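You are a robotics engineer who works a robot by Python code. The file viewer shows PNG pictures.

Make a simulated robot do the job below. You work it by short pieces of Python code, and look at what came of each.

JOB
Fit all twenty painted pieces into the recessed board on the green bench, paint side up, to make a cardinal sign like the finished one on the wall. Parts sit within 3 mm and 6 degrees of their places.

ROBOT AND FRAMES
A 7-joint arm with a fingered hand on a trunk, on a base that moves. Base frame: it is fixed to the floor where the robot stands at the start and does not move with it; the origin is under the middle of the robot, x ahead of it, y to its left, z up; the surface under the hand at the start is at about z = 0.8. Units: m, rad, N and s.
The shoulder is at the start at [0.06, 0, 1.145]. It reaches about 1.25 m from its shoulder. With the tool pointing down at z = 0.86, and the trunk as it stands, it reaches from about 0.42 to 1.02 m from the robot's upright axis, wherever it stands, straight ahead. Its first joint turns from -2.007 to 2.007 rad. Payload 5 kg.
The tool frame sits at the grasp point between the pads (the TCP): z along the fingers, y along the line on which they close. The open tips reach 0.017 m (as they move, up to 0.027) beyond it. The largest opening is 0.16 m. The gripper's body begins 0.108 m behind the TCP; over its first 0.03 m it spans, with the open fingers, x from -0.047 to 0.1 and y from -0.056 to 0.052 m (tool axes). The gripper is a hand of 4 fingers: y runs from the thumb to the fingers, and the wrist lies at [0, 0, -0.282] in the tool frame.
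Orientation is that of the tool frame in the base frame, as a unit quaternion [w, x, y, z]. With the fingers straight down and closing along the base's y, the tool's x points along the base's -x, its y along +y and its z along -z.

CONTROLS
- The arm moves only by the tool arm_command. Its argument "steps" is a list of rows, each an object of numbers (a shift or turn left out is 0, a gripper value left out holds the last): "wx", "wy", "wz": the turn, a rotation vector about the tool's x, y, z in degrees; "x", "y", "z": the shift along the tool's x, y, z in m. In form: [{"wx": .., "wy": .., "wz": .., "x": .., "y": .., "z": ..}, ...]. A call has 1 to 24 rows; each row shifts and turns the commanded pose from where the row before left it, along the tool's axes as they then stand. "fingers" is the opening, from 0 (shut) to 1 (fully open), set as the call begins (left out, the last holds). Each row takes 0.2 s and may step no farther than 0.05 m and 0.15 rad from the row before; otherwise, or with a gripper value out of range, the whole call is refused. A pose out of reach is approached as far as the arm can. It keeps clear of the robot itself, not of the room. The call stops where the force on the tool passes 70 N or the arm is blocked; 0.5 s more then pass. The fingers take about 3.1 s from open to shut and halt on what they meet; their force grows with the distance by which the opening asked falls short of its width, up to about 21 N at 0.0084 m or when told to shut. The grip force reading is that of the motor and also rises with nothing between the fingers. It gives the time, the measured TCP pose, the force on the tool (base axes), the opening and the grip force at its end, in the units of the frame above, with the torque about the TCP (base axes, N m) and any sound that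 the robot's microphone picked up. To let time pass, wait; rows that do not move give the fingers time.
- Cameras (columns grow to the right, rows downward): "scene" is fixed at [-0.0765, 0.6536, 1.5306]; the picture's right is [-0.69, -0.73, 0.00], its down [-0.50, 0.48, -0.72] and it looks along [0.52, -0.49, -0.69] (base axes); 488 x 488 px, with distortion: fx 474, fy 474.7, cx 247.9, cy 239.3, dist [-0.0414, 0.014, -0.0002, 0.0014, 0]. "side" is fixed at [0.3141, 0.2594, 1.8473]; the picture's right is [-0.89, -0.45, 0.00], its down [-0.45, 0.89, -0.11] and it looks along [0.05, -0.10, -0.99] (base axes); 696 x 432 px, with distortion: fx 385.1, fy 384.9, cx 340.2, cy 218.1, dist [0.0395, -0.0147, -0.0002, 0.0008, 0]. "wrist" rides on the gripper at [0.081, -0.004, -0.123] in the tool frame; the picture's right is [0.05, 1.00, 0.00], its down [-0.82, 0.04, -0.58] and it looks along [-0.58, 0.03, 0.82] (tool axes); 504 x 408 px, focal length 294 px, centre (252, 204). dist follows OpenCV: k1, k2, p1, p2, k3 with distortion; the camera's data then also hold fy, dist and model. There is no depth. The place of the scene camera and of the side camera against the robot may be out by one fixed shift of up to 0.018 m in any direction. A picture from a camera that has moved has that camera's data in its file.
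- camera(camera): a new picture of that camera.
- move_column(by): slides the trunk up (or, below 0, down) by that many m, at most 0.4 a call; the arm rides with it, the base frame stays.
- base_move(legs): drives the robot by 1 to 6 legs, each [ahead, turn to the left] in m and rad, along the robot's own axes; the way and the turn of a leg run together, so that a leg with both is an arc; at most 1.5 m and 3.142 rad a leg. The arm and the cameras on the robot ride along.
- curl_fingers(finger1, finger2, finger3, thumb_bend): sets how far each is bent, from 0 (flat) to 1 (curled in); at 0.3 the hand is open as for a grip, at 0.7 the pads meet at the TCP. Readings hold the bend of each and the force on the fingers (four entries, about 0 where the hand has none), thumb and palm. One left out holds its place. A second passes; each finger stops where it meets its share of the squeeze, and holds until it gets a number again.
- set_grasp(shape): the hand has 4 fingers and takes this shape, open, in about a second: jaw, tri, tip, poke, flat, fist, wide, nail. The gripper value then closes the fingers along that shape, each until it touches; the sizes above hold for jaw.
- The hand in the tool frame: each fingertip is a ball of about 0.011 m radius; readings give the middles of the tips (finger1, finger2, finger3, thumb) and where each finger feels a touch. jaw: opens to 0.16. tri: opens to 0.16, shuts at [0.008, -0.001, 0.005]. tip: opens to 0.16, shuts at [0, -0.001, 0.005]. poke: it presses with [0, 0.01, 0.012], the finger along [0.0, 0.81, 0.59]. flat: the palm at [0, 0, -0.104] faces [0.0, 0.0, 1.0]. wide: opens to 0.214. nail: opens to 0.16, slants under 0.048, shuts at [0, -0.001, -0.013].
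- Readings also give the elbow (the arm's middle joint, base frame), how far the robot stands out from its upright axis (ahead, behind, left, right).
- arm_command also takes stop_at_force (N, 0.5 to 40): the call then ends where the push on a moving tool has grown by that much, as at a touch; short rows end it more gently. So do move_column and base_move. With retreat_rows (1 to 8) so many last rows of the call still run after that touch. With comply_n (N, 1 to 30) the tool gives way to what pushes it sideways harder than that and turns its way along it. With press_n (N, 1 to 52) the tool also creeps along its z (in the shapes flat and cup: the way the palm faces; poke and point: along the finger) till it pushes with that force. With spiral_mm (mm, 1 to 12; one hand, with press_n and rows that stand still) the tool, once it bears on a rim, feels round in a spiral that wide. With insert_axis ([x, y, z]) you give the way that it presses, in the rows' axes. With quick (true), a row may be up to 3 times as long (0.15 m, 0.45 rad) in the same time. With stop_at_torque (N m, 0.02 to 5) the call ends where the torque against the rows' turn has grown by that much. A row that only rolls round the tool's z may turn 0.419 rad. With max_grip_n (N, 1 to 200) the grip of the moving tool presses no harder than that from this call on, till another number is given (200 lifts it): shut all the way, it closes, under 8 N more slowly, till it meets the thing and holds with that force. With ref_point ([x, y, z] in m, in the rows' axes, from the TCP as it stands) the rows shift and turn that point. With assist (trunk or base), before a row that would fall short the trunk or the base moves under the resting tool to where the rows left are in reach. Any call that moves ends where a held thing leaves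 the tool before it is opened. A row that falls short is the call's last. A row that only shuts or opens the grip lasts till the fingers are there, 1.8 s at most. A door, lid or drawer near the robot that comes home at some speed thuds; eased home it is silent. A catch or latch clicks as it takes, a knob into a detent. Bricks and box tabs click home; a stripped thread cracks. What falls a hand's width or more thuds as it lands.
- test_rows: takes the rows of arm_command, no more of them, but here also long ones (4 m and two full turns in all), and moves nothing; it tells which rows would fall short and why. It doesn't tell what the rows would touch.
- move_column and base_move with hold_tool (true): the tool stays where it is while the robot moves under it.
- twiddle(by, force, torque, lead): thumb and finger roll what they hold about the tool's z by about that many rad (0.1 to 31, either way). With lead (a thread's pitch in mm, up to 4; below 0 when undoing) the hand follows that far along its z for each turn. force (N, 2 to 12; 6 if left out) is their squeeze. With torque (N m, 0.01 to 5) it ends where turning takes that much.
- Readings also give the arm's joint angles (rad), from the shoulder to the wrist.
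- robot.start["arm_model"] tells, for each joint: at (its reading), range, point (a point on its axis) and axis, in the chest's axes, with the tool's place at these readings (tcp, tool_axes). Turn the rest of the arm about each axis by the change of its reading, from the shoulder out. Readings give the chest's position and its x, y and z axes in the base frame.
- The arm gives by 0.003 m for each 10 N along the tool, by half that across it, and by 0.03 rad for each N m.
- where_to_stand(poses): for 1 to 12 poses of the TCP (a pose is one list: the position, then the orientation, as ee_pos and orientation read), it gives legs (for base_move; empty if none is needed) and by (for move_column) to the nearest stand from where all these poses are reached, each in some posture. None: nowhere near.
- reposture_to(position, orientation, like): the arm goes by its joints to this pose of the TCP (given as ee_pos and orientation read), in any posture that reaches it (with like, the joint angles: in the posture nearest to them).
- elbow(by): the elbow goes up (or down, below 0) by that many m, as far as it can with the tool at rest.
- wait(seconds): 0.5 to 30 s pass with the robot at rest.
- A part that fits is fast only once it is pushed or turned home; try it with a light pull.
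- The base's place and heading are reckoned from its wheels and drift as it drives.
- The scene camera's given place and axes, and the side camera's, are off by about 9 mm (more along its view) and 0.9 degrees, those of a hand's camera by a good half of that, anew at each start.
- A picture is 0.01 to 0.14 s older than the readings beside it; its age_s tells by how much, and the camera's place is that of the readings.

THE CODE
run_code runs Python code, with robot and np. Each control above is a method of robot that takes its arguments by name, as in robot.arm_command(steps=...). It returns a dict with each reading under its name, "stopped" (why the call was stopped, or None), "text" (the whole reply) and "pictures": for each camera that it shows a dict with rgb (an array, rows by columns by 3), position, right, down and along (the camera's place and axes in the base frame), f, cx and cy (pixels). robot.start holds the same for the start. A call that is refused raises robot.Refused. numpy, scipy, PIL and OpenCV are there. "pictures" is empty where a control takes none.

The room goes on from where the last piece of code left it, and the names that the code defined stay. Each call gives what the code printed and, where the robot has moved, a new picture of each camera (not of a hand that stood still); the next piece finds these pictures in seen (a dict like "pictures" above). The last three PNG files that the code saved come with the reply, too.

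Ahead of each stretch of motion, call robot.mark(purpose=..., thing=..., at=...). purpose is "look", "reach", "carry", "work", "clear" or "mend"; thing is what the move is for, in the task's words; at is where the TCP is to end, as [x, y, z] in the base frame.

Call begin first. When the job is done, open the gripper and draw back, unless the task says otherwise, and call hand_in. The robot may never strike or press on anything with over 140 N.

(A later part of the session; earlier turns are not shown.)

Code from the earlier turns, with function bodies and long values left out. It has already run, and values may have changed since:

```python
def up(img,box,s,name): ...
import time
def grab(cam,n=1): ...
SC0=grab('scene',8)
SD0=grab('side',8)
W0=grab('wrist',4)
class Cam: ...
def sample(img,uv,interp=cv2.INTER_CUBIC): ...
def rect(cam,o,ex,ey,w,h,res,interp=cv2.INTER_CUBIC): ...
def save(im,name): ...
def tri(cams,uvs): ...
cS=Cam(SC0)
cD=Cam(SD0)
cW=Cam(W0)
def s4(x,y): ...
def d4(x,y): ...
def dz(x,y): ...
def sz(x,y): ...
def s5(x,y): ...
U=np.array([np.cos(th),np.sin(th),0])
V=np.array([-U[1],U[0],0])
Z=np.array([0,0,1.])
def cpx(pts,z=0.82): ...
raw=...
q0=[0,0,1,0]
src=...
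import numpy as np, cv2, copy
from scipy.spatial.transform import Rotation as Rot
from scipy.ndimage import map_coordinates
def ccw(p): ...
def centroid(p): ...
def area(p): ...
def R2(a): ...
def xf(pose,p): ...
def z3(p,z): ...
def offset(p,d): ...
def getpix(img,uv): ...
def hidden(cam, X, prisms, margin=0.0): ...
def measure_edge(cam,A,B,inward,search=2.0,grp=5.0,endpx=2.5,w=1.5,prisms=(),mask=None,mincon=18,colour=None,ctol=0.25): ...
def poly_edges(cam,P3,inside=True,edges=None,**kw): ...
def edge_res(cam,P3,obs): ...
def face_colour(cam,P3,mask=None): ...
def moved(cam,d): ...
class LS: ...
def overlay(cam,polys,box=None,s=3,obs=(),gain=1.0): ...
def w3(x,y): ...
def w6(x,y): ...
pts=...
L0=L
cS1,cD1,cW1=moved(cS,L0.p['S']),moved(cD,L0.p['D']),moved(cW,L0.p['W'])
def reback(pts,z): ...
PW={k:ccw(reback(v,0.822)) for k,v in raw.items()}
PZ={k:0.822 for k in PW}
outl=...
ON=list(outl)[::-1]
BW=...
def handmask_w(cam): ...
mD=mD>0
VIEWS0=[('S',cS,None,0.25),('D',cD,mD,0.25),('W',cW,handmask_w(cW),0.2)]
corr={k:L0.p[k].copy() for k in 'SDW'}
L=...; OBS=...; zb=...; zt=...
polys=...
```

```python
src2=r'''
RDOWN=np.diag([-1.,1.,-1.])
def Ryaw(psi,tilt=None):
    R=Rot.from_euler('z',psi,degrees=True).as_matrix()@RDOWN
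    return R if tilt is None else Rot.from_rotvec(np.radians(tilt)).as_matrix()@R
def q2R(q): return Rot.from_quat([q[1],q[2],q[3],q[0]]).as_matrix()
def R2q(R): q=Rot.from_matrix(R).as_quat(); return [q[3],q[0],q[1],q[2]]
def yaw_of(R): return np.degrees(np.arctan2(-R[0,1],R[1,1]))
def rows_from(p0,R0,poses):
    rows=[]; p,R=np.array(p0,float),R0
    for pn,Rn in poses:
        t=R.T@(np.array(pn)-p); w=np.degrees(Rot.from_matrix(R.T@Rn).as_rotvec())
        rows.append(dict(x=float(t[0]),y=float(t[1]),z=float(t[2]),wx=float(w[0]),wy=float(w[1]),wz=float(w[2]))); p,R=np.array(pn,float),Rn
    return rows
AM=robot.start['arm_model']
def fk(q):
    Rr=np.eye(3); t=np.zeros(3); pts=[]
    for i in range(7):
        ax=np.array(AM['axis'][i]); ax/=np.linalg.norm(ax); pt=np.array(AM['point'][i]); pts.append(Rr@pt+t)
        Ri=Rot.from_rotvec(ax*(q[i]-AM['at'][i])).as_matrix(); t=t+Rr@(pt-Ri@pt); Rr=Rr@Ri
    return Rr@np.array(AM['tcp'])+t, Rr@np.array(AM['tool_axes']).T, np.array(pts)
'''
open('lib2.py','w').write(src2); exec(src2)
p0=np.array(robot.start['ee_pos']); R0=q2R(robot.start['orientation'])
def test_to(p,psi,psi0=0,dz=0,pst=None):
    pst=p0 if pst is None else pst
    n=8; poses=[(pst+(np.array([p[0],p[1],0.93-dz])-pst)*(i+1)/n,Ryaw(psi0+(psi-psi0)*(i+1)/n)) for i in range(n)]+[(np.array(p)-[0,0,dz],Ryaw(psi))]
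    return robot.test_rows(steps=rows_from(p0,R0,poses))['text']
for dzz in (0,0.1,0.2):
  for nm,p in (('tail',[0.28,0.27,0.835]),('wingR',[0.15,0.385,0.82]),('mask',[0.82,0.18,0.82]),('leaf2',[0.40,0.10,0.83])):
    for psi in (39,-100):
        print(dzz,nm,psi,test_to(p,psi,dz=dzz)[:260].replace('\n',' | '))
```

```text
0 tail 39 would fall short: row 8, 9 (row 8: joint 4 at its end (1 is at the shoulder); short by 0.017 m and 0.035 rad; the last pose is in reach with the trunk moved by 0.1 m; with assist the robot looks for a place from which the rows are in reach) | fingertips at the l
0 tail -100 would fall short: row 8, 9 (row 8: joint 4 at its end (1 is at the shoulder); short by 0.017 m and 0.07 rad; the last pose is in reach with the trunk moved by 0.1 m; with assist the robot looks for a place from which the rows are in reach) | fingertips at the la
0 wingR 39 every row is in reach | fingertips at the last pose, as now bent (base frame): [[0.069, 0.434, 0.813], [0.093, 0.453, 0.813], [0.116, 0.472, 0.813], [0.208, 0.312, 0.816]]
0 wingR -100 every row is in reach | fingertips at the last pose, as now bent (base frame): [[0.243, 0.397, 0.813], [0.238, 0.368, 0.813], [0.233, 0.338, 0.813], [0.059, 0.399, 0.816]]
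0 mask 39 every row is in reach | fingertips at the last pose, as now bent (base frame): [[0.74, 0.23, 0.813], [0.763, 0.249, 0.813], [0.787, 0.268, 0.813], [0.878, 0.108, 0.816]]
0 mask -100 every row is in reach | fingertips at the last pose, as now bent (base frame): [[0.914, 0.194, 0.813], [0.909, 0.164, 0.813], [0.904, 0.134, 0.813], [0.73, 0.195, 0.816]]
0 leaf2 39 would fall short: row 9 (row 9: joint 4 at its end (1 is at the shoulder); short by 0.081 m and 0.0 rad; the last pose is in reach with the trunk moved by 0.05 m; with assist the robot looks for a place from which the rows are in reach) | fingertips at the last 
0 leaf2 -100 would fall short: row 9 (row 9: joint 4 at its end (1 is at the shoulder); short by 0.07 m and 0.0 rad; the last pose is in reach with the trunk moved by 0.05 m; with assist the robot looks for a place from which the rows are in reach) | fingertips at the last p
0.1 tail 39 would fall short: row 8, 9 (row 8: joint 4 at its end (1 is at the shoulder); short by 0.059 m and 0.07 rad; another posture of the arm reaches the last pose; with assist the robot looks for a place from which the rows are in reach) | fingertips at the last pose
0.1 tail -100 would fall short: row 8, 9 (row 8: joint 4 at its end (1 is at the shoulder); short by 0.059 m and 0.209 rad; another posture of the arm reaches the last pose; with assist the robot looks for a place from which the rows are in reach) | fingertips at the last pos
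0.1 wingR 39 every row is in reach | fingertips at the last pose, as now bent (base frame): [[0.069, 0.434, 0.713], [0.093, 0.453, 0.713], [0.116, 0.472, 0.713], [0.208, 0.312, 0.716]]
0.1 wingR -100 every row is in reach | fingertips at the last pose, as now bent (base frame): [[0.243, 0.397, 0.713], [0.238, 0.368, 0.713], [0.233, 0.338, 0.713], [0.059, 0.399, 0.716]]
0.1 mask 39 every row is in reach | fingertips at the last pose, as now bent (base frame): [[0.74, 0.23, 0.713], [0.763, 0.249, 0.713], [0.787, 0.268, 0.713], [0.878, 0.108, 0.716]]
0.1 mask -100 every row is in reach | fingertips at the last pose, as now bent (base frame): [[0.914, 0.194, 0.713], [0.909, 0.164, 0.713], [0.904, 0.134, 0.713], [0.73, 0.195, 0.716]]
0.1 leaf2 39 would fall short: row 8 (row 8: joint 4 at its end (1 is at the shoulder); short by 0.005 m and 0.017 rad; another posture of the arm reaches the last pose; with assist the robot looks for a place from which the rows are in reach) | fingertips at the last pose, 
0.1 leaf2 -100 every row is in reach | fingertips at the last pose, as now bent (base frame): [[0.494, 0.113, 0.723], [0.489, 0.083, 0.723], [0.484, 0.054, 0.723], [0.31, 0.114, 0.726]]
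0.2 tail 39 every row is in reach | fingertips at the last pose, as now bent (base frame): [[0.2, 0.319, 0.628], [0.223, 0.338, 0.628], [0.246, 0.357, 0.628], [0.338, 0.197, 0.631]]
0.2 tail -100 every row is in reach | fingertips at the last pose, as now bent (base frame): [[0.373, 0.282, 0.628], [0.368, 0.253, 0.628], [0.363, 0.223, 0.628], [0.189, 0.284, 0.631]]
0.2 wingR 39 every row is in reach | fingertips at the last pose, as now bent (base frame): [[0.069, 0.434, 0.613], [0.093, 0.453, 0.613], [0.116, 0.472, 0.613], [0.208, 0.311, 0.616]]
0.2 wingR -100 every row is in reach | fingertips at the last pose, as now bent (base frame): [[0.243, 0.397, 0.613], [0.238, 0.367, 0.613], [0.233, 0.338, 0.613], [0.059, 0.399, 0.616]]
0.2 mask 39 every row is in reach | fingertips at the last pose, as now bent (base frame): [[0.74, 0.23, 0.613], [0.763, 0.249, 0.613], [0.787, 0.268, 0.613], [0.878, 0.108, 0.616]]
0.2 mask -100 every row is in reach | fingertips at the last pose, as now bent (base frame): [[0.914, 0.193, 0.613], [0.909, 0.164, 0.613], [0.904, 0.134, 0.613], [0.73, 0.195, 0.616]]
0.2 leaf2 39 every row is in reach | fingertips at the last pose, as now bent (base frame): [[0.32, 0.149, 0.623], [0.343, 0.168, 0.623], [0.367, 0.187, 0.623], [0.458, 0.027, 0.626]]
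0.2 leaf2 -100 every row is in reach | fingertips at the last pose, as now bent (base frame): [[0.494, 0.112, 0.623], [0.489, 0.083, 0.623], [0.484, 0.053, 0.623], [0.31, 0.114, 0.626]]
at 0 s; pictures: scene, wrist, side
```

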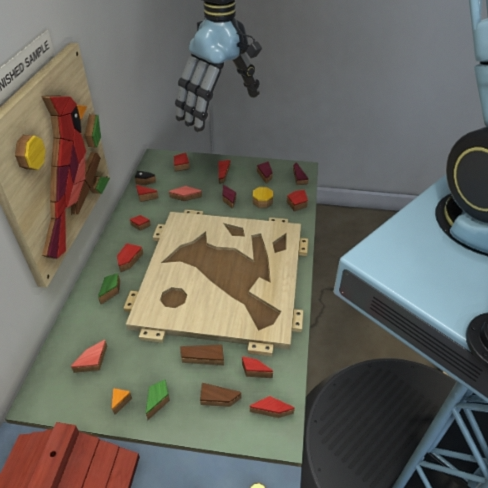

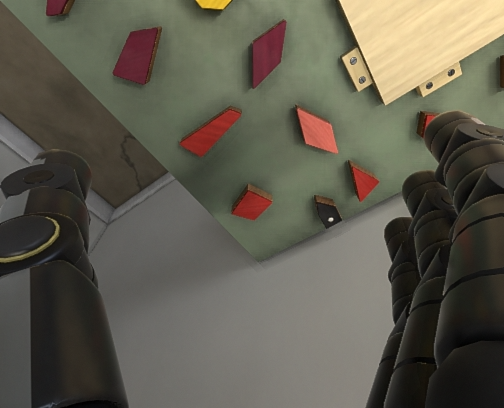

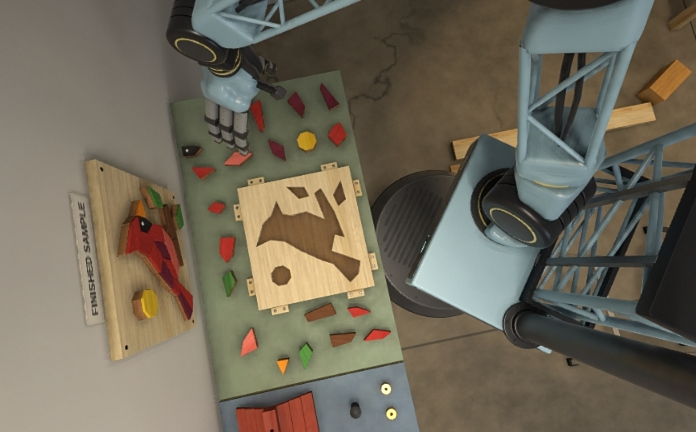

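```python
src3=r'''
LOG=[]; PICS=[]
ST={}
def note_state(r,tag=''):
    ST['r']=r; ST['p']=np.array(r['ee_pos']); ST['R']=q2R(r['orientation']); ST['tips']=np.array(r['fingertips'])
    LOG.append((tag,{k:v for k,v in r.items() if k!='pictures'},ST.get('cp'),ST.get('cR')))
def brief(r=None):
    r=ST['r'] if r is None else r
    t=np.array(r['fingertips'])
    e=(ST['p']-ST['cp'])*1000; er=np.degrees(Rot.from_matrix(ST['R']@ST['cR'].T).as_rotvec())
    print('t',r['t'],'p',r['ee_pos'],'yaw %.1f'%yaw_of(ST['R']),'err mm',np.round(e,1),'deg',np.round(er,2),'F',r['ft_force'],'w',r['grip_width'],'ff',r['finger forces'],'tips',t[1],t[3],'q7',r['joint angles'][6],'STOP:' if r['stopped'] else '',r['stopped'] or '')
    for k in r:
        if 'sound' in k or 'touch' in k or 'heard' in k: print('   ',k,r[k])
def curve(keys,rad=0.04,n=400):
    # polyline with rounded corners -> dense points
    K=[np.array(k,float) for k in keys]; pts=[K[0]]
    for i in range(1,len(K)-1):
        a,b=K[i-1]-K[i],K[i+1]-K[i]; la,lb=np.linalg.norm(a),np.linalg.norm(b)
        if la<1e-6 or lb<1e-6: continue
        r=rad[i-1] if np.ndim(rad) else rad
        A=K[i]+a/la*min(r,la*(.5 if i>1 else .9)); B=K[i]+b/lb*min(r,lb*(.5 if i<len(K)-2 else .9))
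        for t in np.linspace(0,1,12): pts.append((1-t)**2*A+2*t*(1-t)*K[i]+t*t*B)
    pts.append(K[-1]); pts=np.array(pts); s=np.r_[0,np.cumsum(np.linalg.norm(np.diff(pts,axis=0),axis=1))+1e-9*np.arange(1,len(pts))]
    ss=np.linspace(0,s[-1],n); return np.stack([np.interp(ss,s,pts[:,k]) for k in range(3)],1),s[-1]
def plan(keys,psi=None,tilt=None,vmax=0.035,wmax=0.14,rad=0.04,hold0=0.0,hold1=0.0,nmin=1,start=None):
    """keys: positions after the present one. psi: absolute unwrapped yaw. the turn runs between hold0 and hold1 m from the ends"""
    p0,psi0,tilt0=(ST['cp'],ST['psi'],ST['tilt']) if start is None else start
    psi=psi0 if psi is None else psi; tilt=tilt0 if tilt is None else np.array(tilt,float)
    P,Ln=curve([p0]+list(keys),rad); n=len(P); s=np.linspace(0,Ln,n)
    if Ln-hold0-hold1<0.2*Ln or Ln<1e-5: f=np.linspace(0,1,n)
    else: f=np.clip((s-hold0)/(Ln-hold0-hold1),0,1)
    ang=np.hypot(np.radians(psi-psi0),np.radians(np.linalg.norm(tilt-tilt0)))
    dt=np.maximum(np.diff(s)/vmax,np.diff(f)*ang/wmax)+1e-9; T=np.r_[0,np.cumsum(dt)]
    N=max(nmin,int(np.ceil(T[-1]+(1.2 if T[-1]>1.5 else 0))))
    wgt=np.ones(N)
    if N>=3: wgt[0]=0.55; wgt[-1]=0.45
    if N>=6 and wgt.sum()-0.3>=T[-1]: wgt[1]=0.9; wgt[-2]=0.8
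    tt=np.cumsum(wgt)/wgt.sum()*T[-1]; idx=np.interp(tt,T,np.arange(n))
    out=[]
    for i in idx:
        ff=np.interp(i,np.arange(n),f); out.append((np.array([np.interp(i,np.arange(n),P[:,k]) for k in range(3)]),psi0+ff*(psi-psi0),tilt0+ff*(tilt-tilt0)))
    return out
def run(way,tag='',still=0,test=True,**kw):
    r=None
    for i in range(0,len(way),24-still):
        w=way[i:i+24-still]; rows=rows_from(ST['cp'],ST['cR'],[(p,Ryaw(a,t)) for p,a,t in w])
        if test:
            tx=robot.test_rows(steps=rows)['text']
            if not tx.startswith('every row'): raise RuntimeError(tx)
        if i+24-still>=len(way): rows+=[{}]*0+[dict(x=0.0)]*still
        r=robot.arm_command(steps=rows,**kw)
        ST['cp'],ST['psi'],ST['tilt']=w[-1][0].copy(),w[-1][1],np.array(w[-1][2]); ST['cR']=Ryaw(ST['psi'],ST['tilt'])
        note_state(r,tag)
        if r['stopped']: break
    return r
def snap(tag,n=1):
    p=grab('wrist',n); c=Cam(p); d=dict(tag=tag,cam=c,p=ST['p'].copy(),R=ST['R'].copy(),tips=ST['tips'].copy(),cp=ST['cp'].copy(),cR=ST['cR'].copy(),w=ST['r']['grip_width'],bend=ST['r']['bend'])
    PICS.append(d); return d
'''
open('lib3.py','w').write(src3); exec(src3)
ST.update(cp=np.array([0.6364,0.0476,1.0407]),psi=0.0,tilt=np.zeros(3),cR=Ryaw(0))
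note_state(robot.start,'start')
PICS.append(dict(tag='start',cam=cW,p=ST['p'].copy(),R=ST['R'].copy(),tips=ST['tips'].copy(),cp=ST['cp'].copy(),cR=ST['cR'].copy(),w=.16,bend=[.3]*4))
cs=centroid(PW['sun']); e=np.roll(PW['sun'],-1,0)-PW['sun']; print(cs,np.round(np.degrees(np.arctan2(e[:,1],e[:,0])),1))
e=np.roll(BW['hsun'],-1,0)-BW['hsun']; print(centroid(BW['hsun']),np.round(np.degrees(np.arctan2(e[:,1],e[:,0])),1))
robot.mark(purpose='reach',thing='yellow sun piece',at=[float(cs[0]),float(cs[1]),0.828])
r=robot.set_grasp(shape='tip'); note_state(r,'tip'); print(r['text'])
r=robot.move_column(by=0.24,hold_tool=True); note_state(r,'column'); print(r['text']); brief()
```

```text
[0.5441 0.0061] [  91.9  137.1  178.7 -135.3  -84.6  -45.     5.7   46. ]
[0.4397 0.3549] [-146.6  -99.   -52.    -7.2   40.6   82.9  129.   177. ]
t: 0.9
ee_pos: [0.6361, 0.0484, 1.0406]
orientation: [0.0, 0.001, 1.0, 0.002]
ft_force: [0.1, 0.1, 0.3]
wrist_torque: [0.0, 0.01, -0.01]
grip_width: 0.1598
gripper_force: 0.1
shape: tip
bend: [0.05, 0.3, 0.05, 0.25]
finger forces: [0.0, 0.1, 0.0, 0.0, 0.0, 0.0]
fingertips: [[0.0305, 0.1201, -0.0099], [-0.0001, 0.0903, 0.007], [-0.03, 0.1202, -0.0098], [0.0001, -0.0944, 0.0044]]
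joint angles: [0.276, 0.37, 0.429, 1.967, -0.201, 0.846, -1.307]
elbow: [0.2733, -0.0425, 1.5972]
trunk travel left (down, up): [-0.5, 0.49]
robot x, y, heading: [0.0001, 0.001, -0.005]
stands out: [0.699, 0.31, 0.35, 0.35]
chest position: [0.0003, -0.0003, 1.1437]
chest axes: [[1.0, 0.0, -0.0001], [0.0, 1.0, -0.0001], [0.0001, 0.0001, 1.0]]
t: 4.9
ee_pos: [0.6362, 0.0481, 1.0402]
orientation: [0.0, 0.001, 1.0, 0.001]
ft_force: [0.8, -0.2, 0.5]
wrist_torque: [-0.02, -0.02, 0.0]
grip_width: 0.1598
gripper_force: 0.1
shape: tip
bend: [0.03, 0.3, 0.03, 0.3]
finger forces: [0.1, 0.0, 0.1, 0.0, 0.0, 0.0]
fingertips: [[0.0304, 0.1206, -0.012], [-0.0001, 0.0903, 0.007], [-0.0298, 0.1214, -0.0121], [0.0001, -0.0944, 0.0044]]
joint angles: [0.12, 0.737, 0.246, 2.028, -0.407, 0.424, -1.134]
elbow: [0.4249, -0.0311, 1.7261]
trunk travel left (down, up): [-0.74, 0.25]
robot x, y, heading: [0.0001, 0.001, -0.005]
stands out: [0.703, 0.31, 0.35, 0.35]
chest position: [-0.0, 0.0, 1.3834]
chest axes: [[1.0, 0.0, -0.0001], [0.0, 1.0, -0.0001], [0.0001, 0.0001, 1.0]]
t 4.9 p [0.6362, 0.0481, 1.0402] yaw -0.1 err mm [-0.2  0.5 -0.5] deg [ 0.11  0.   -0.11] F [0.8, -0.2, 0.5] w 0.1598 ff [0.1, 0.0, 0.1, 0.0, 0.0, 0.0] tips [-0.0001  0.0903  0.007 ] [ 0.0001 -0.0944  0.0044] q7 -1.134
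at 5 s; pictures: scene, wrist, side
```

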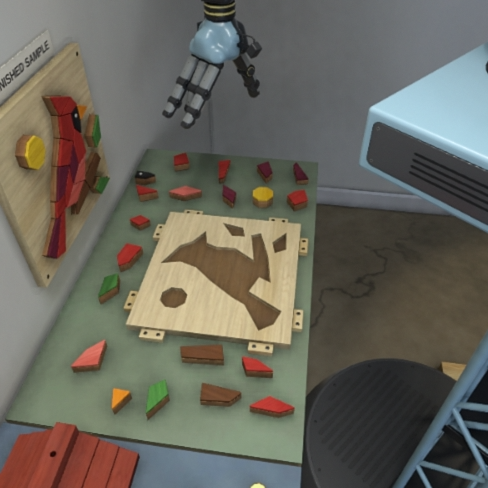

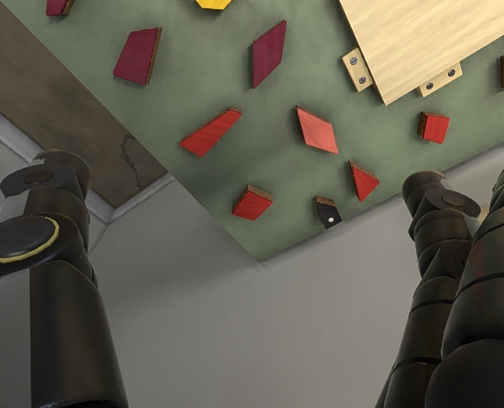

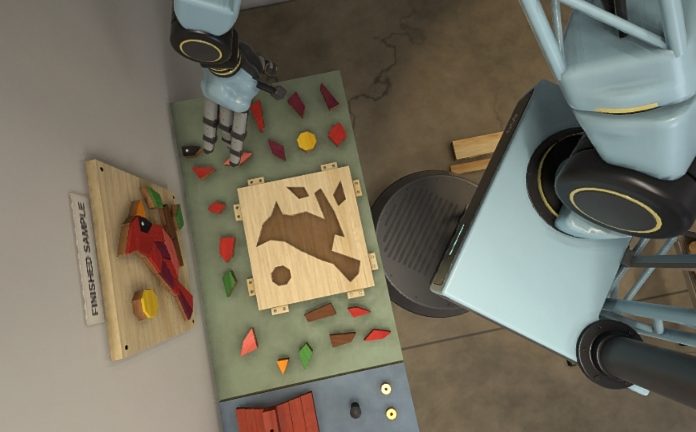

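```python
snap('start2',2)
way=plan([[cs[0],cs[1],0.905]],psi=1.8,vmax=0.02)
print(len(way))
r=run(way,'sun pre',fingers=0.066/0.16); brief(); print(r['text'])
d=snap('sun_pre',2)
save(overlay(d['cam'],[],None,3),'a.png')
```

```text
10
t 7.3 p [0.5434, 0.0078, 0.9048] yaw 1.9 err mm [-0.7  1.7 -0.2] deg [0.23 0.23 0.15] F [0.5, -0.5, 0.5] w 0.0669 ff [0.0, 0.1, 0.1, 0.0, 0.1, 0.1] tips [-0.0003  0.0423  0.0069] [ 0.0002 -0.0477  0.0045] q7 -1.084  
t: 7.3
ee_pos: [0.5434, 0.0078, 0.9048]
orientation: [-0.002, -0.017, 1.0, 0.002]
ft_force: [0.5, -0.5, 0.5]
wrist_torque: [0.01, -0.03, 0.01]
grip_width: 0.0669
gripper_force: 0.0
shape: tip
bend: [0.05, 0.54, 0.05, 0.52]
finger forces: [0.0, 0.1, 0.1, 0.0, 0.1, 0.1]
fingertips: [[0.0306, 0.1198, -0.0101], [-0.0003, 0.0423, 0.0069], [-0.03, 0.1205, -0.0109], [0.0002, -0.0477, 0.0045]]
joint angles: [0.014, 0.934, 0.028, 2.178, -0.517, 0.038, -1.084]
elbow: [0.4869, -0.0067, 1.6451]
joints allow a turn about the tool's z of: [5.934, -2.793]
trunk travel left (down, up): [-0.74, 0.25]
robot x, y, heading: [0.0001, 0.001, -0.005]
stands out: [0.604, 0.31, 0.35, 0.35]
chest position: [-0.0, 0.0, 1.3834]
chest axes: [[1.0, 0.0, -0.0002], [0.0, 1.0, -0.0001], [0.0002, 0.0001, 1.0]]
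at 7 s; pictures: scene, wrist, side, a.png
```

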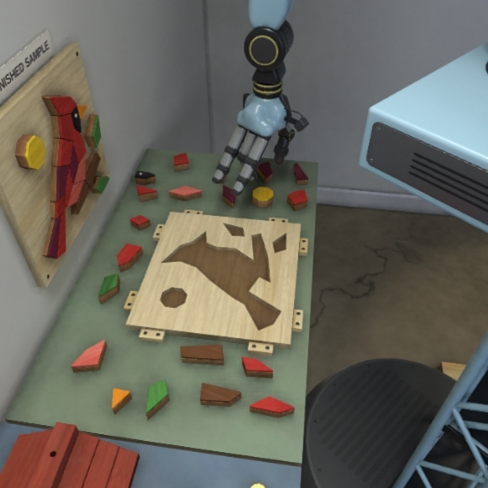

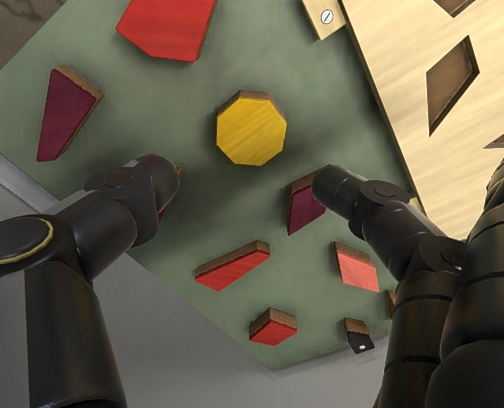

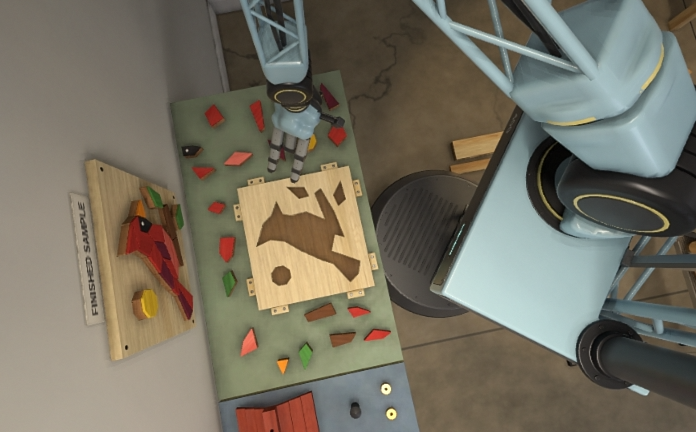

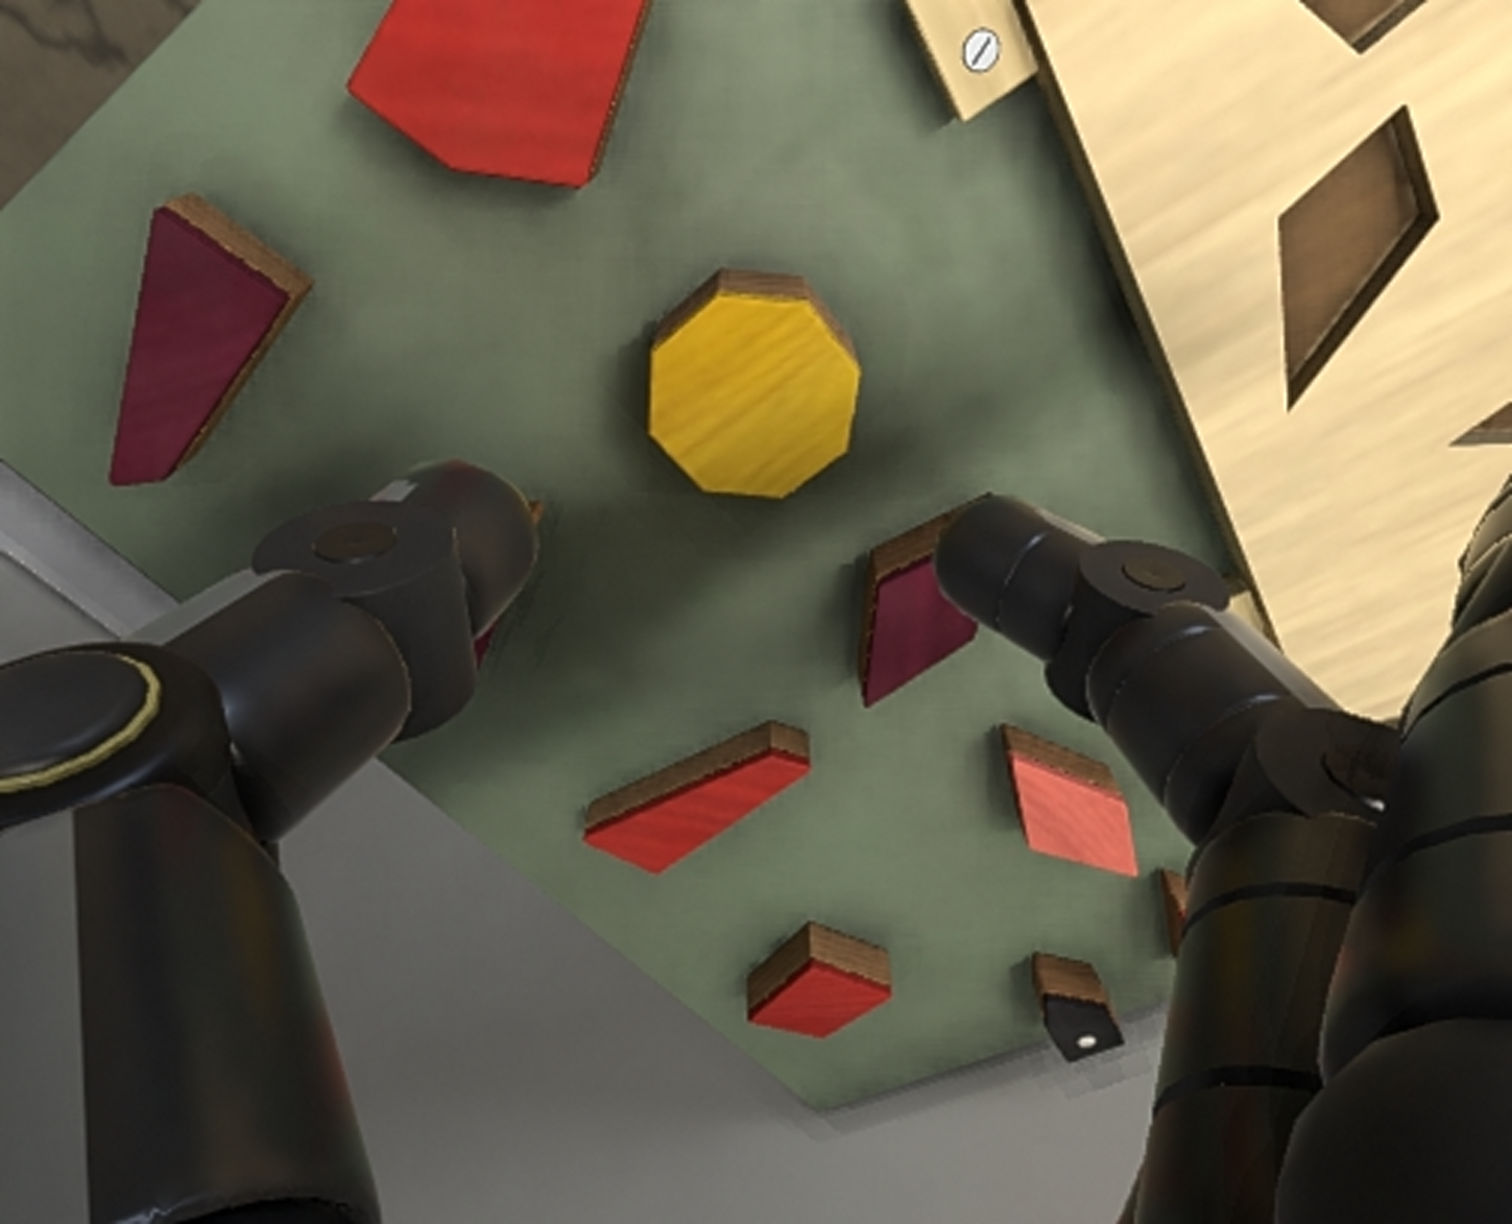

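```python
c=PICS[-1]['cam']; d=PICS[-1]
save(overlay(c,[],(415,25,490,145),11),'a.png')
save(overlay(c,[],(205,80,300,175),12),'b.png')
def tool_back(d,uv,x):
    c=d['cam']; o=d['R'].T@(c.pos-d['p']); r=d['R'].T@c.ray(np.array(uv,float)); return o+r*(x-o[0])/r[0]
for nm,uv,x in (('DIP',w3(1155,572),.012),('PIP',w3(1372,765),.014),('tIP',w3(355,543),.015),('tMP',w3(40,715),.018)): print(nm,tool_back(d,uv,x))
for d in PICS: print(d['R'].T@(d['cam'].pos-d['p']),(d['R'].T@d['cam'].R).T.ravel())
```

```text
DIP [ 0.012   0.0602 -0.0082]
PIP [ 0.014   0.0684 -0.0509]
tIP [ 0.015  -0.0581 -0.0143]
tMP [ 0.018  -0.0743 -0.0548]
[ 0.0809 -0.0041 -0.1224] [ 0.0534  0.9986  0.003  -0.8158  0.0454 -0.5766 -0.5759  0.0284  0.817 ]
[ 0.0808 -0.0041 -0.1224] [ 0.0538  0.9985  0.0031 -0.816   0.0458 -0.5762 -0.5755  0.0285  0.8173]
[ 0.0819 -0.0045 -0.1219] [ 0.0501  0.9987 -0.001  -0.8145  0.0402 -0.5788 -0.578   0.0298  0.8155]
at 7 s; pictures: a.png, b.png
```

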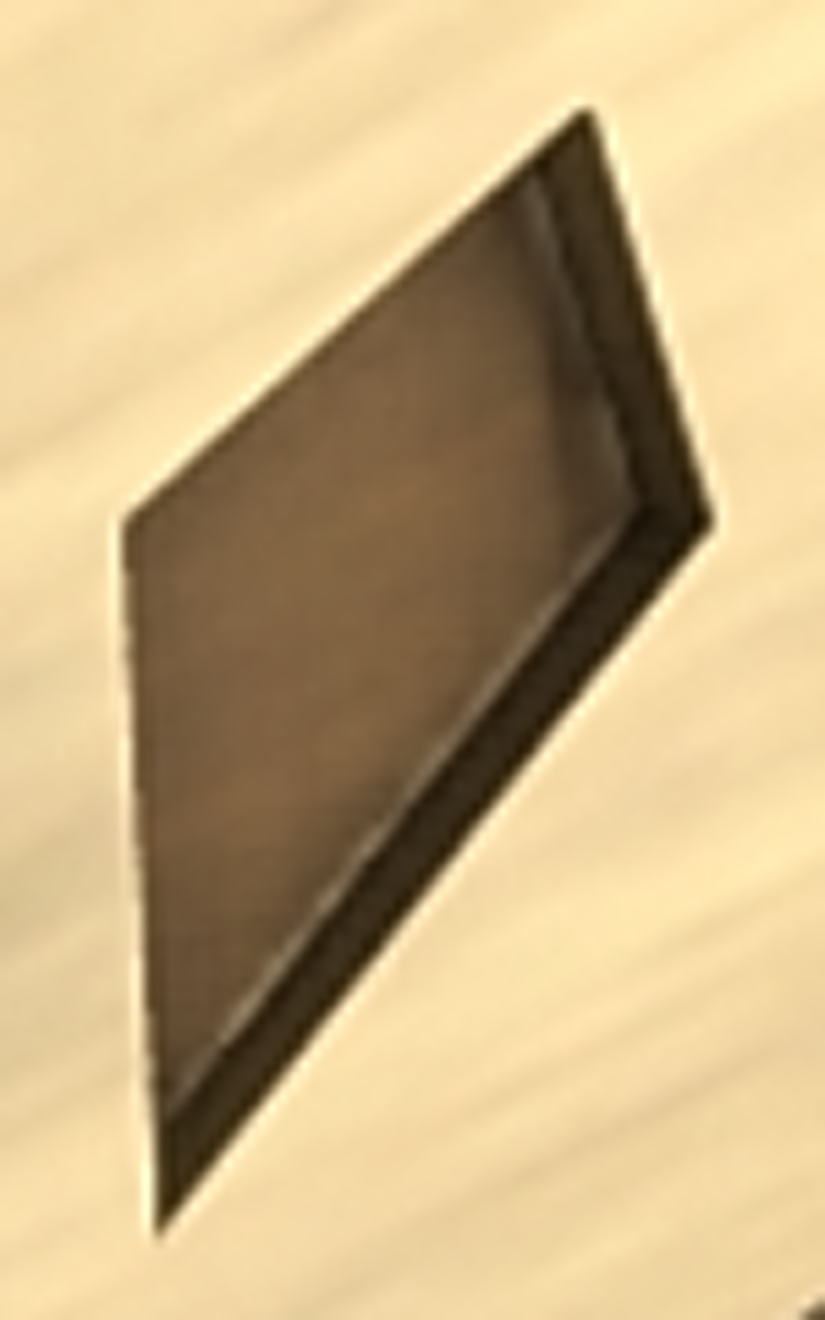

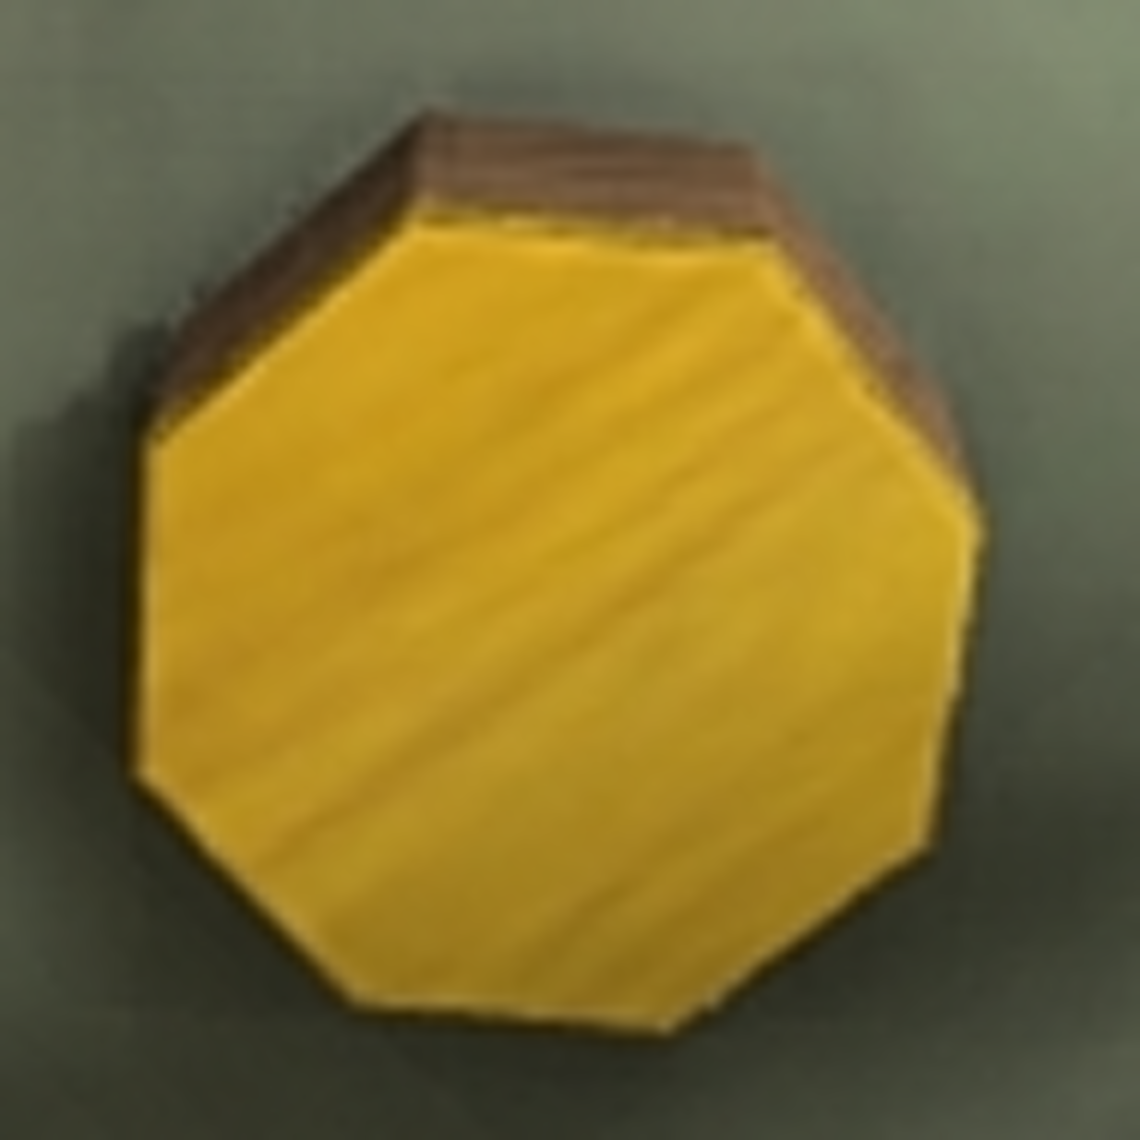

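```python
r=robot.camera(camera='wrist'); print(r['text']); print({k:v for k,v in r['pictures']['wrist'].items() if k!='rgb'})
print({k:v for k,v in seen['wrist'].items() if k!='rgb'})
for d in PICS: print(d['cR'].T@(d['cam'].pos-d['cp']),(d['cR'].T@d['cam'].R).T.ravel())
for tag,rr,cp,cR in LOG:
    p,R,_=fk(rr['joint angles']); print(tag,p+np.array(rr['chest position']),rr['ee_pos'],cp,np.degrees(Rot.from_matrix(R@cR.T).as_rotvec()))
```

```text
taken
{'position': array([ 0.4622, -0.    ,  1.027 ]), 'right': array([-0.084 ,  0.9965,  0.0053]), 'down': array([0.815 , 0.0656, 0.5757]), 'along': array([ 0.5733,  0.0526, -0.8176]), 'f': 293.5, 'cx': 252.0, 'cy': 204.0, 'age_s': 0.045}
{'position': array([ 0.4622, -0.    ,  1.027 ]), 'right': array([-0.084 ,  0.9965,  0.0053]), 'down': array([0.815 , 0.0656, 0.5757]), 'along': array([ 0.5733,  0.0526, -0.8176]), 'f': 293.5, 'cx': 252.0, 'cy': 204.0, 'age_s': 0.045}
[ 0.0812 -0.0035 -0.1223] [ 0.0514  0.9987  0.001  -0.8159  0.0426 -0.5767 -0.5759  0.0289  0.817 ]
[ 0.081  -0.0037 -0.1219] [ 0.0518  0.9987  0.0011 -0.8161  0.043  -0.5763 -0.5756  0.029   0.8172]
[ 0.082  -0.0036 -0.122 ] [ 0.0526  0.9986 -0.0053 -0.8167  0.04   -0.5757 -0.5747  0.0346  0.8176]
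start [0.6364 0.0461 1.0394] [0.6361, 0.0483, 1.0406] [0.6364 0.0476 1.0407] [ 0.0124  0.0161 -0.0976]
tip [0.6364 0.0463 1.0394] [0.6361, 0.0484, 1.0406] [0.6364 0.0476 1.0407] [ 0.0538  0.0272 -0.1356]
column [0.6359 0.0473 1.0394] [0.6362, 0.0481, 1.0402] [0.6364 0.0476 1.0407] [0.0453 0.0672 0.0943]
sun pre [0.5429 0.0067 0.9047] [0.5434, 0.0078, 0.9048] [0.5441 0.0061 0.905 ] [0.2179 0.1859 0.0728]
at 7 s; pictures: none, as the robot has not moved
```

```python
src4=r'''
def seg_mask(m,cam,A,B,ra,rb):
    for t in np.linspace(0,1,14):
        X=A+t*(B-A); c=(X-cam.pos)@cam.R; r=ra+t*(rb-ra)
        if c[2]<0.02: continue
        d=c/np.linalg.norm(c); al=np.arcsin(min(.95,r/np.linalg.norm(c))); e1=np.cross(d,[0,1,0.01]); e1/=np.linalg.norm(e1); e2=np.cross(d,e1)
        an=np.linspace(0,2*np.pi,20)[:,None]; Q=d*np.cos(al)+np.sin(al)*(np.cos(an)*e1+np.sin(an)*e2)
        if Q[:,2].min()<0.05: continue
        uv=Q[:,:2]/Q[:,2:]*cam.fx+[cam.cx,cam.cy]; cv2.fillConvexPoly(m,np.round(np.clip(uv,-3000,3000)).astype(np.int32),1)
def hand_links(tips):
    f=tips[1]; t=tips[3]; k=(0.09-f[1])/0.048; kt=(0.094+t[1])/0.047
    out=[]
    D=f+[0,0.004+0.012*min(k,1.3),-0.021+0.005*min(k,1.3)]; Pp=np.array([0,0.084-0.018*k,-0.056+0.006*min(k,1.2)]); M=np.array([0,0.045,-0.11])
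    out+=[(f,D,.0115,.015),(D,Pp,.016,.017),(Pp,M,.018,.018)]
    D=t+[0,-0.002-0.009*kt,-0.021+0.002*kt]; Pp=np.array([0,-0.088+0.016*kt,-0.056]); M=np.array([0,-0.04,-0.11])
    out+=[(t,D,.0135,.018),(D,Pp,.019,.021),(Pp,M,.022,.022)]
    for i in (0,2): 
        out+=[(tips[i],np.array([tips[i][0],0.085,-0.063]),.013,.018),(np.array([tips[i][0],0.085,-0.063]),np.array([tips[i][0],0.045,-0.11]),.018,.018)]
    return out
def handmask(d):
    cam=camof(d,False); m=np.zeros(cam.img.shape[:2],np.uint8)
    for A,B,ra,rb in hand_links(d['tips']): seg_mask(m,cam,d['p']+d['R']@A,d['p']+d['R']@B,ra+.002,rb+.002)
    return m>0
def camof(d,noise=True):
    c=moved(d['cam'],G['he']); return moved(c,d['dn']) if noise else c
def piece3(n,pose6):
    # top face in the world; pose6: xyz of the top's middle, rotation vector from the start attitude
    p=G[n]-C0[n]; return z3(p,0)@Rot.from_rotvec(pose6[3:]).as_matrix().T+pose6[:3]
def prisms_of(d,skip=None):
    out=[]
    for n in NAMES:
        if n==skip: continue
        s=d['state'][n]
        if s=='bench': out.append((G[n],G['zt'][0],G['zt'][0]+G['h'+n+'_'][0]))
        else:
            pose=d['held'] if s=='hand' else PLACED[n]
            if pose is None: continue
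            P=piece3(n,pose); out.append((P[:,:2],pose[2]-G['h'+n+'_'][0],pose[2]))
    return out
def facing(cam,P3,h,minpx):
    out=[]
    for i in range(len(P3)):
        A,B=P3[i],P3[(i+1)%len(P3)]; e=(B-A)/np.linalg.norm(B-A); n=np.array([e[1],-e[0],0])*np.sign(h); M=(A+B)/2
        if (cam.pos-M)@n<=0 or (M-cam.pos)@cam.R[:,2]<0.03: continue
        a,b=cam.proj(A),cam.proj(B); t=(b-a)/np.linalg.norm(b-a); v=cam.proj(M-[0,0,abs(h)])-cam.proj(M)
        if abs(t[0]*v[1]-t[1]*v[0])>minpx: out.append(i)
    return out
def low_edges(cam,P3,h,minpx=4,**kw):
    res=[]; Q=P3-[0,0,abs(h)]
    for i in facing(cam,P3,h,minpx):
        for t,uv,n,con in measure_edge(cam,Q[i],Q[(i+1)%len(Q)],np.array([0,0,1.]),**kw): res.append((i,t,uv[0],uv[1],n[0],n[1],con))
    return np.array(res).reshape(-1,7)
def observe(d,search=1.5,low=True):
    cam=camof(d); m=d['mask']; obs={}; zt=G['zt'][0]; zb=G['zb'][0]
    boardp=[(G['outer'],zt,zb-0.0005)]
    for n in NAMES:
        if d['state'][n]!='bench': continue
        h=G['h'+n+'_'][0]; P3=z3(G[n],zt+h); col=face_colour(cam,P3,m)
        if col is None: continue
        pr=prisms_of(d,n)
        o=poly_edges(cam,P3,search=search,grp=8,endpx=3,mask=m,colour=col,ctol=0.25,mincon=14,prisms=pr)
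        if len(o): obs[n]=o
        if low:
            o=low_edges(cam,P3,h,search=search,grp=8,endpx=3,mask=m,mincon=12,prisms=pr+boardp,minpx=max(4,search+2))
            if len(o): obs['low:'+n]=o
    pr=prisms_of(d)
    for n in BNAMES:
        P3=z3(G[n],zb)
        o=poly_edges(cam,P3,inside=(n=='outer'),search=search,grp=9 if n!='outer' else 16,endpx=3,mask=m,mincon=60,prisms=pr,board=True)
        if len(o): obs[n]=o
        if low and n!='outer':
            o=low_edges(cam,P3,-G['dep'][0],search=search,grp=12,endpx=7,mask=m,mincon=14,prisms=pr,minpx=4.5)
            if len(o): obs['flo:'+n]=o
    d['obs']=obs
_pe=poly_edges if not hasattr(poly_edges,'wrapped') else _pe
def poly_edges(cam,P3,board=False,**kw):
    if not board: return _pe(cam,P3,**kw)
    inside=kw.pop('inside'); res=[]; nP=len(P3)
    for i in range(nP):
        A,B=P3[i],P3[(i+1)%nP]; e=(B-A)/np.linalg.norm(B-A); inw=np.array([-e[1],e[0],0])*(1 if inside else -1)
        for t,uv,n,con in measure_edge(cam,A,B,inw,**kw):
            ci=getpix(cam.img,(uv-2.5*n)[None])[0]; co=getpix(cam.img,(uv+1.5*n)[None])[0]
            if ci[0]>95 and 0.8<ci[1]/ci[0]<1.0 and 0.5<ci[2]/ci[0]<0.86 and co.sum()<0.8*ci.sum(): res.append((i,t,uv[0],uv[1],n[0],n[1],con))
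    return np.array(res).reshape(-1,7)
poly_edges.wrapped=True
NSIG=np.array([.0006]*3+[.0025]*3)
def add_view(L,d,key):
    c0=d['cam']; L.p[key]=d['dn']; L.prior(key,np.zeros(6),NSIG)
    for n,o in d['obs'].items():
        cf=lambda he,dn,c0=c0:moved(moved(c0,he),dn)
        if n in NAMES: L.add(['he',key,n,'zt','h'+n+'_'],lambda he,dn,p,zt,h,o=o,cf=cf:edge_res(cf(he,dn),z3(p,zt[0]+h[0]),o)/0.25,tag=(key,n))
        elif n in BNAMES: L.add(['he',key,n,'zb','bias'],lambda he,dn,p,z,b,o=o,cf=cf:(edge_res(cf(he,dn),z3(p,z[0]),o)-b[0])/0.15,tag=(key,n))
        elif n.startswith('low:'): L.add(['he',key,n[4:],'zt','inset'],lambda he,dn,p,zt,ins,o=o,cf=cf:edge_res(cf(he,dn),z3(offset(p,ins[0]),zt[0]),o)/0.5,tag=(key,n))
        elif n.startswith('flo:'): L.add(['he',key,n[4:],'zb','dep'],lambda he,dn,p,z,dp,o=o,cf=cf:edge_res(cf(he,dn),z3(p,z[0]-dp[0]),o)/0.5,tag=(key,n))
def prep(d):
    d.setdefault('dn',np.zeros(6)); d.setdefault('state',dict(STATE)); d.setdefault('held',None)
    if 'mask' not in d: d['mask']=handmask(d)
def register(d,searches=(5,2.5,1.5)):
    prep(d)
    for s in searches:
        observe(d,s,low=False); L=LS(); L.p.update(G); L.fixed=set(G); add_view(L,d,'v'); L.solve(5,c=max(1.5,s*1.5) if s>2 else 1.5); d['dn']=L.p['v']
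    rr=np.concatenate([fn(*[L.p[k] for k in keys]) for keys,fn,rob,t in L.terms if rob]+[[]])
    d['fit']=(len(rr),float(np.median(np.abs(rr))) if len(rr) else None); d['sig']=L.sig('v')
def ba(views,rounds=2,search=1.5,iters=3,verbose=True):
    for rnd in range(rounds):
        L=LS(); L.p.update(G)
        L.prior('he',np.zeros(6),[.004]*3+[.007]*3); L.prior('zt',[.8],[.005]); L.prior('bias',[0],[.1]); L.prior('inset',[0],[.0003]); L.prior('dep',[.006],[.002])
        for k,cam,m,sg in VIEWS0[:2]:
            L.prior(k,np.zeros(6),[.012]*6)
            for (kk,n),o in OBS.items():
                if kk!=k or not len(o): continue
                if n in NAMES: L.add([k,n,'zt','h'+n+'_'],lambda dd,p,zt,h,cam=cam,o=o:edge_res(moved(cam,dd),z3(p,zt[0]+h[0]),o)/0.5)
                else: L.add([k,n,'zb'],lambda dd,p,z,cam=cam,o=o:edge_res(moved(cam,dd),z3(p,z[0]),o)/0.35)
        for n in NAMES: L.prior(n,G[n],0.004); L.prior('h'+n+'_',[0.021],[0.005])
        for n in BNAMES: L.prior(n,G[n],0.004)
        for i,d in enumerate(views):
            prep(d); observe(d,search); add_view(L,d,('v',i))
        L.solve(iters)
        for k in G: G[k]=L.p[k]
        for i,d in enumerate(views): d['dn']=L.p['v',i]
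    if verbose:
        print('he',G['he'],L.sig('he')); print('zt',G['zt'],L.sig('zt'),'zb',G['zb'],'dep',G['dep'],'inset',G['inset'],'bias',G['bias'])
        for i,d in enumerate(views):
            rr=np.concatenate([fn(*[L.p[k] for k in keys]) for keys,fn,rob,t in L.terms if rob and t is not None and t[0]==('v',i)]+[[]])
            print(d['tag'],np.round(d['dn']*1000,1),len(rr),np.round(np.median(np.abs(rr)),2))
    return L
def show(d,name,box=None,s=3,extra=(),gain=1.0,dots=True):
    polys=list(extra)
    for n in NAMES:
        st=d['state'][n]
        if st=='bench': polys.append((z3(G[n],G['zt'][0]+G['h'+n+'_'][0]),(0,255,255)))
        elif st=='placed': polys.append((piece3(n,PLACED[n]),(0,255,255)))
        elif d['held'] is not None: polys.append((piece3(n,d['held']),(255,0,255)))
    polys+=[(z3(G[n],G['zb'][0]),(0,255,0)) for n in BNAMES]
    cam=copy.copy(camof(d)); img=cam.img.copy(); ed=cv2.morphologyEx(d['mask'].astype(np.uint8),cv2.MORPH_GRADIENT,np.ones((2,2),np.uint8))>0; img[ed]=(60,60,255); cam.img=img
    save(overlay(cam,polys,box,s,list(d.get('obs',{}).values()) if dots else (),gain),name)
'''
open('lib4.py','w').write(src4); exec(src4)
NAMES=list(PW); BNAMES=list(BW); STATE={n:'bench' for n in NAMES}; PLACED={}
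G={'he':corr['W'].copy(),'S':corr['S'].copy(),'D':corr['D'].copy(),'zt':np.array([zt]),'zb':np.array([zb]),'dep':np.array([0.006]),'inset':np.array([0.0]),'bias':np.array([0.0])}
for n in NAMES: G[n]=PW[n].copy(); G['h'+n+'_']=np.array([PZ[n]-zt])
for n in BNAMES: G[n]=BW[n].copy()
C0={n:centroid(PW[n]) for n in NAMES}
PICS[0]['mask']=handmask_w(cW)
for d in PICS: register(d); print(d['fit'],d['dn'])
t0=time.time(); L=ba(PICS[1:],rounds=2,search=2.5,verbose=False); L=ba(PICS[1:],rounds=1); print(time.time()-t0)
show(PICS[-1],'a.png'); show(PICS[1],'b.png')
print({n:round(G['h'+n+'_'][0]*1000,1) for n in NAMES})
```

```text
(113, 0.14728268437243666) [ 0.0001 -0.0001 -0.     -0.0004 -0.0001 -0.0002]
(121, 0.2509199574595412) [-0.0003 -0.0002 -0.0001 -0.0001  0.0007 -0.    ]
(156, 1.0437340446236596) [ 0.      0.0009  0.0002  0.0051  0.0002 -0.0025]
he [-0.002   0.003   0.0011  0.0049  0.0064 -0.0021] [0.0009 0.0018 0.0025 0.0025 0.0026 0.0022]
zt [0.8009] [0.003] zb [0.8178] dep [0.0068] inset [-0.0001] bias [-0.0791]
start2 [-0.  -0.1  0.1 -0.9  0.6  0.9] 142 0.23
sun_pre [-0.   0.1 -0.1  1.5  0.2 -1.2] 207 0.18
12.039720058441162
{'belly2': np.float64(21.0), 'beak': np.float64(23.5), 'leafL': np.float64(26.9), 'branchR': np.float64(21.9), 'branchL': np.float64(21.6), 'rump': np.float64(25.1), 'wingR': np.float64(21.9), 'leafT': np.float64(23.4), 'breast': np.float64(22.5), 'forehead': np.float64(18.3), 'crest': np.float64(22.8), 'mask': np.float64(19.8), 'belly1': np.float64(19.1), 'wingD': np.float64(21.0), 'tailR': np.float64(17.3), 'wingM': np.float64(19.0), 'cheek': np.float64(22.5), 'tailM': np.float64(13.8), 'sun': np.float64(24.3), 'back': np.float64(21.0)}
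at 7 s; pictures: a.png, b.png
```

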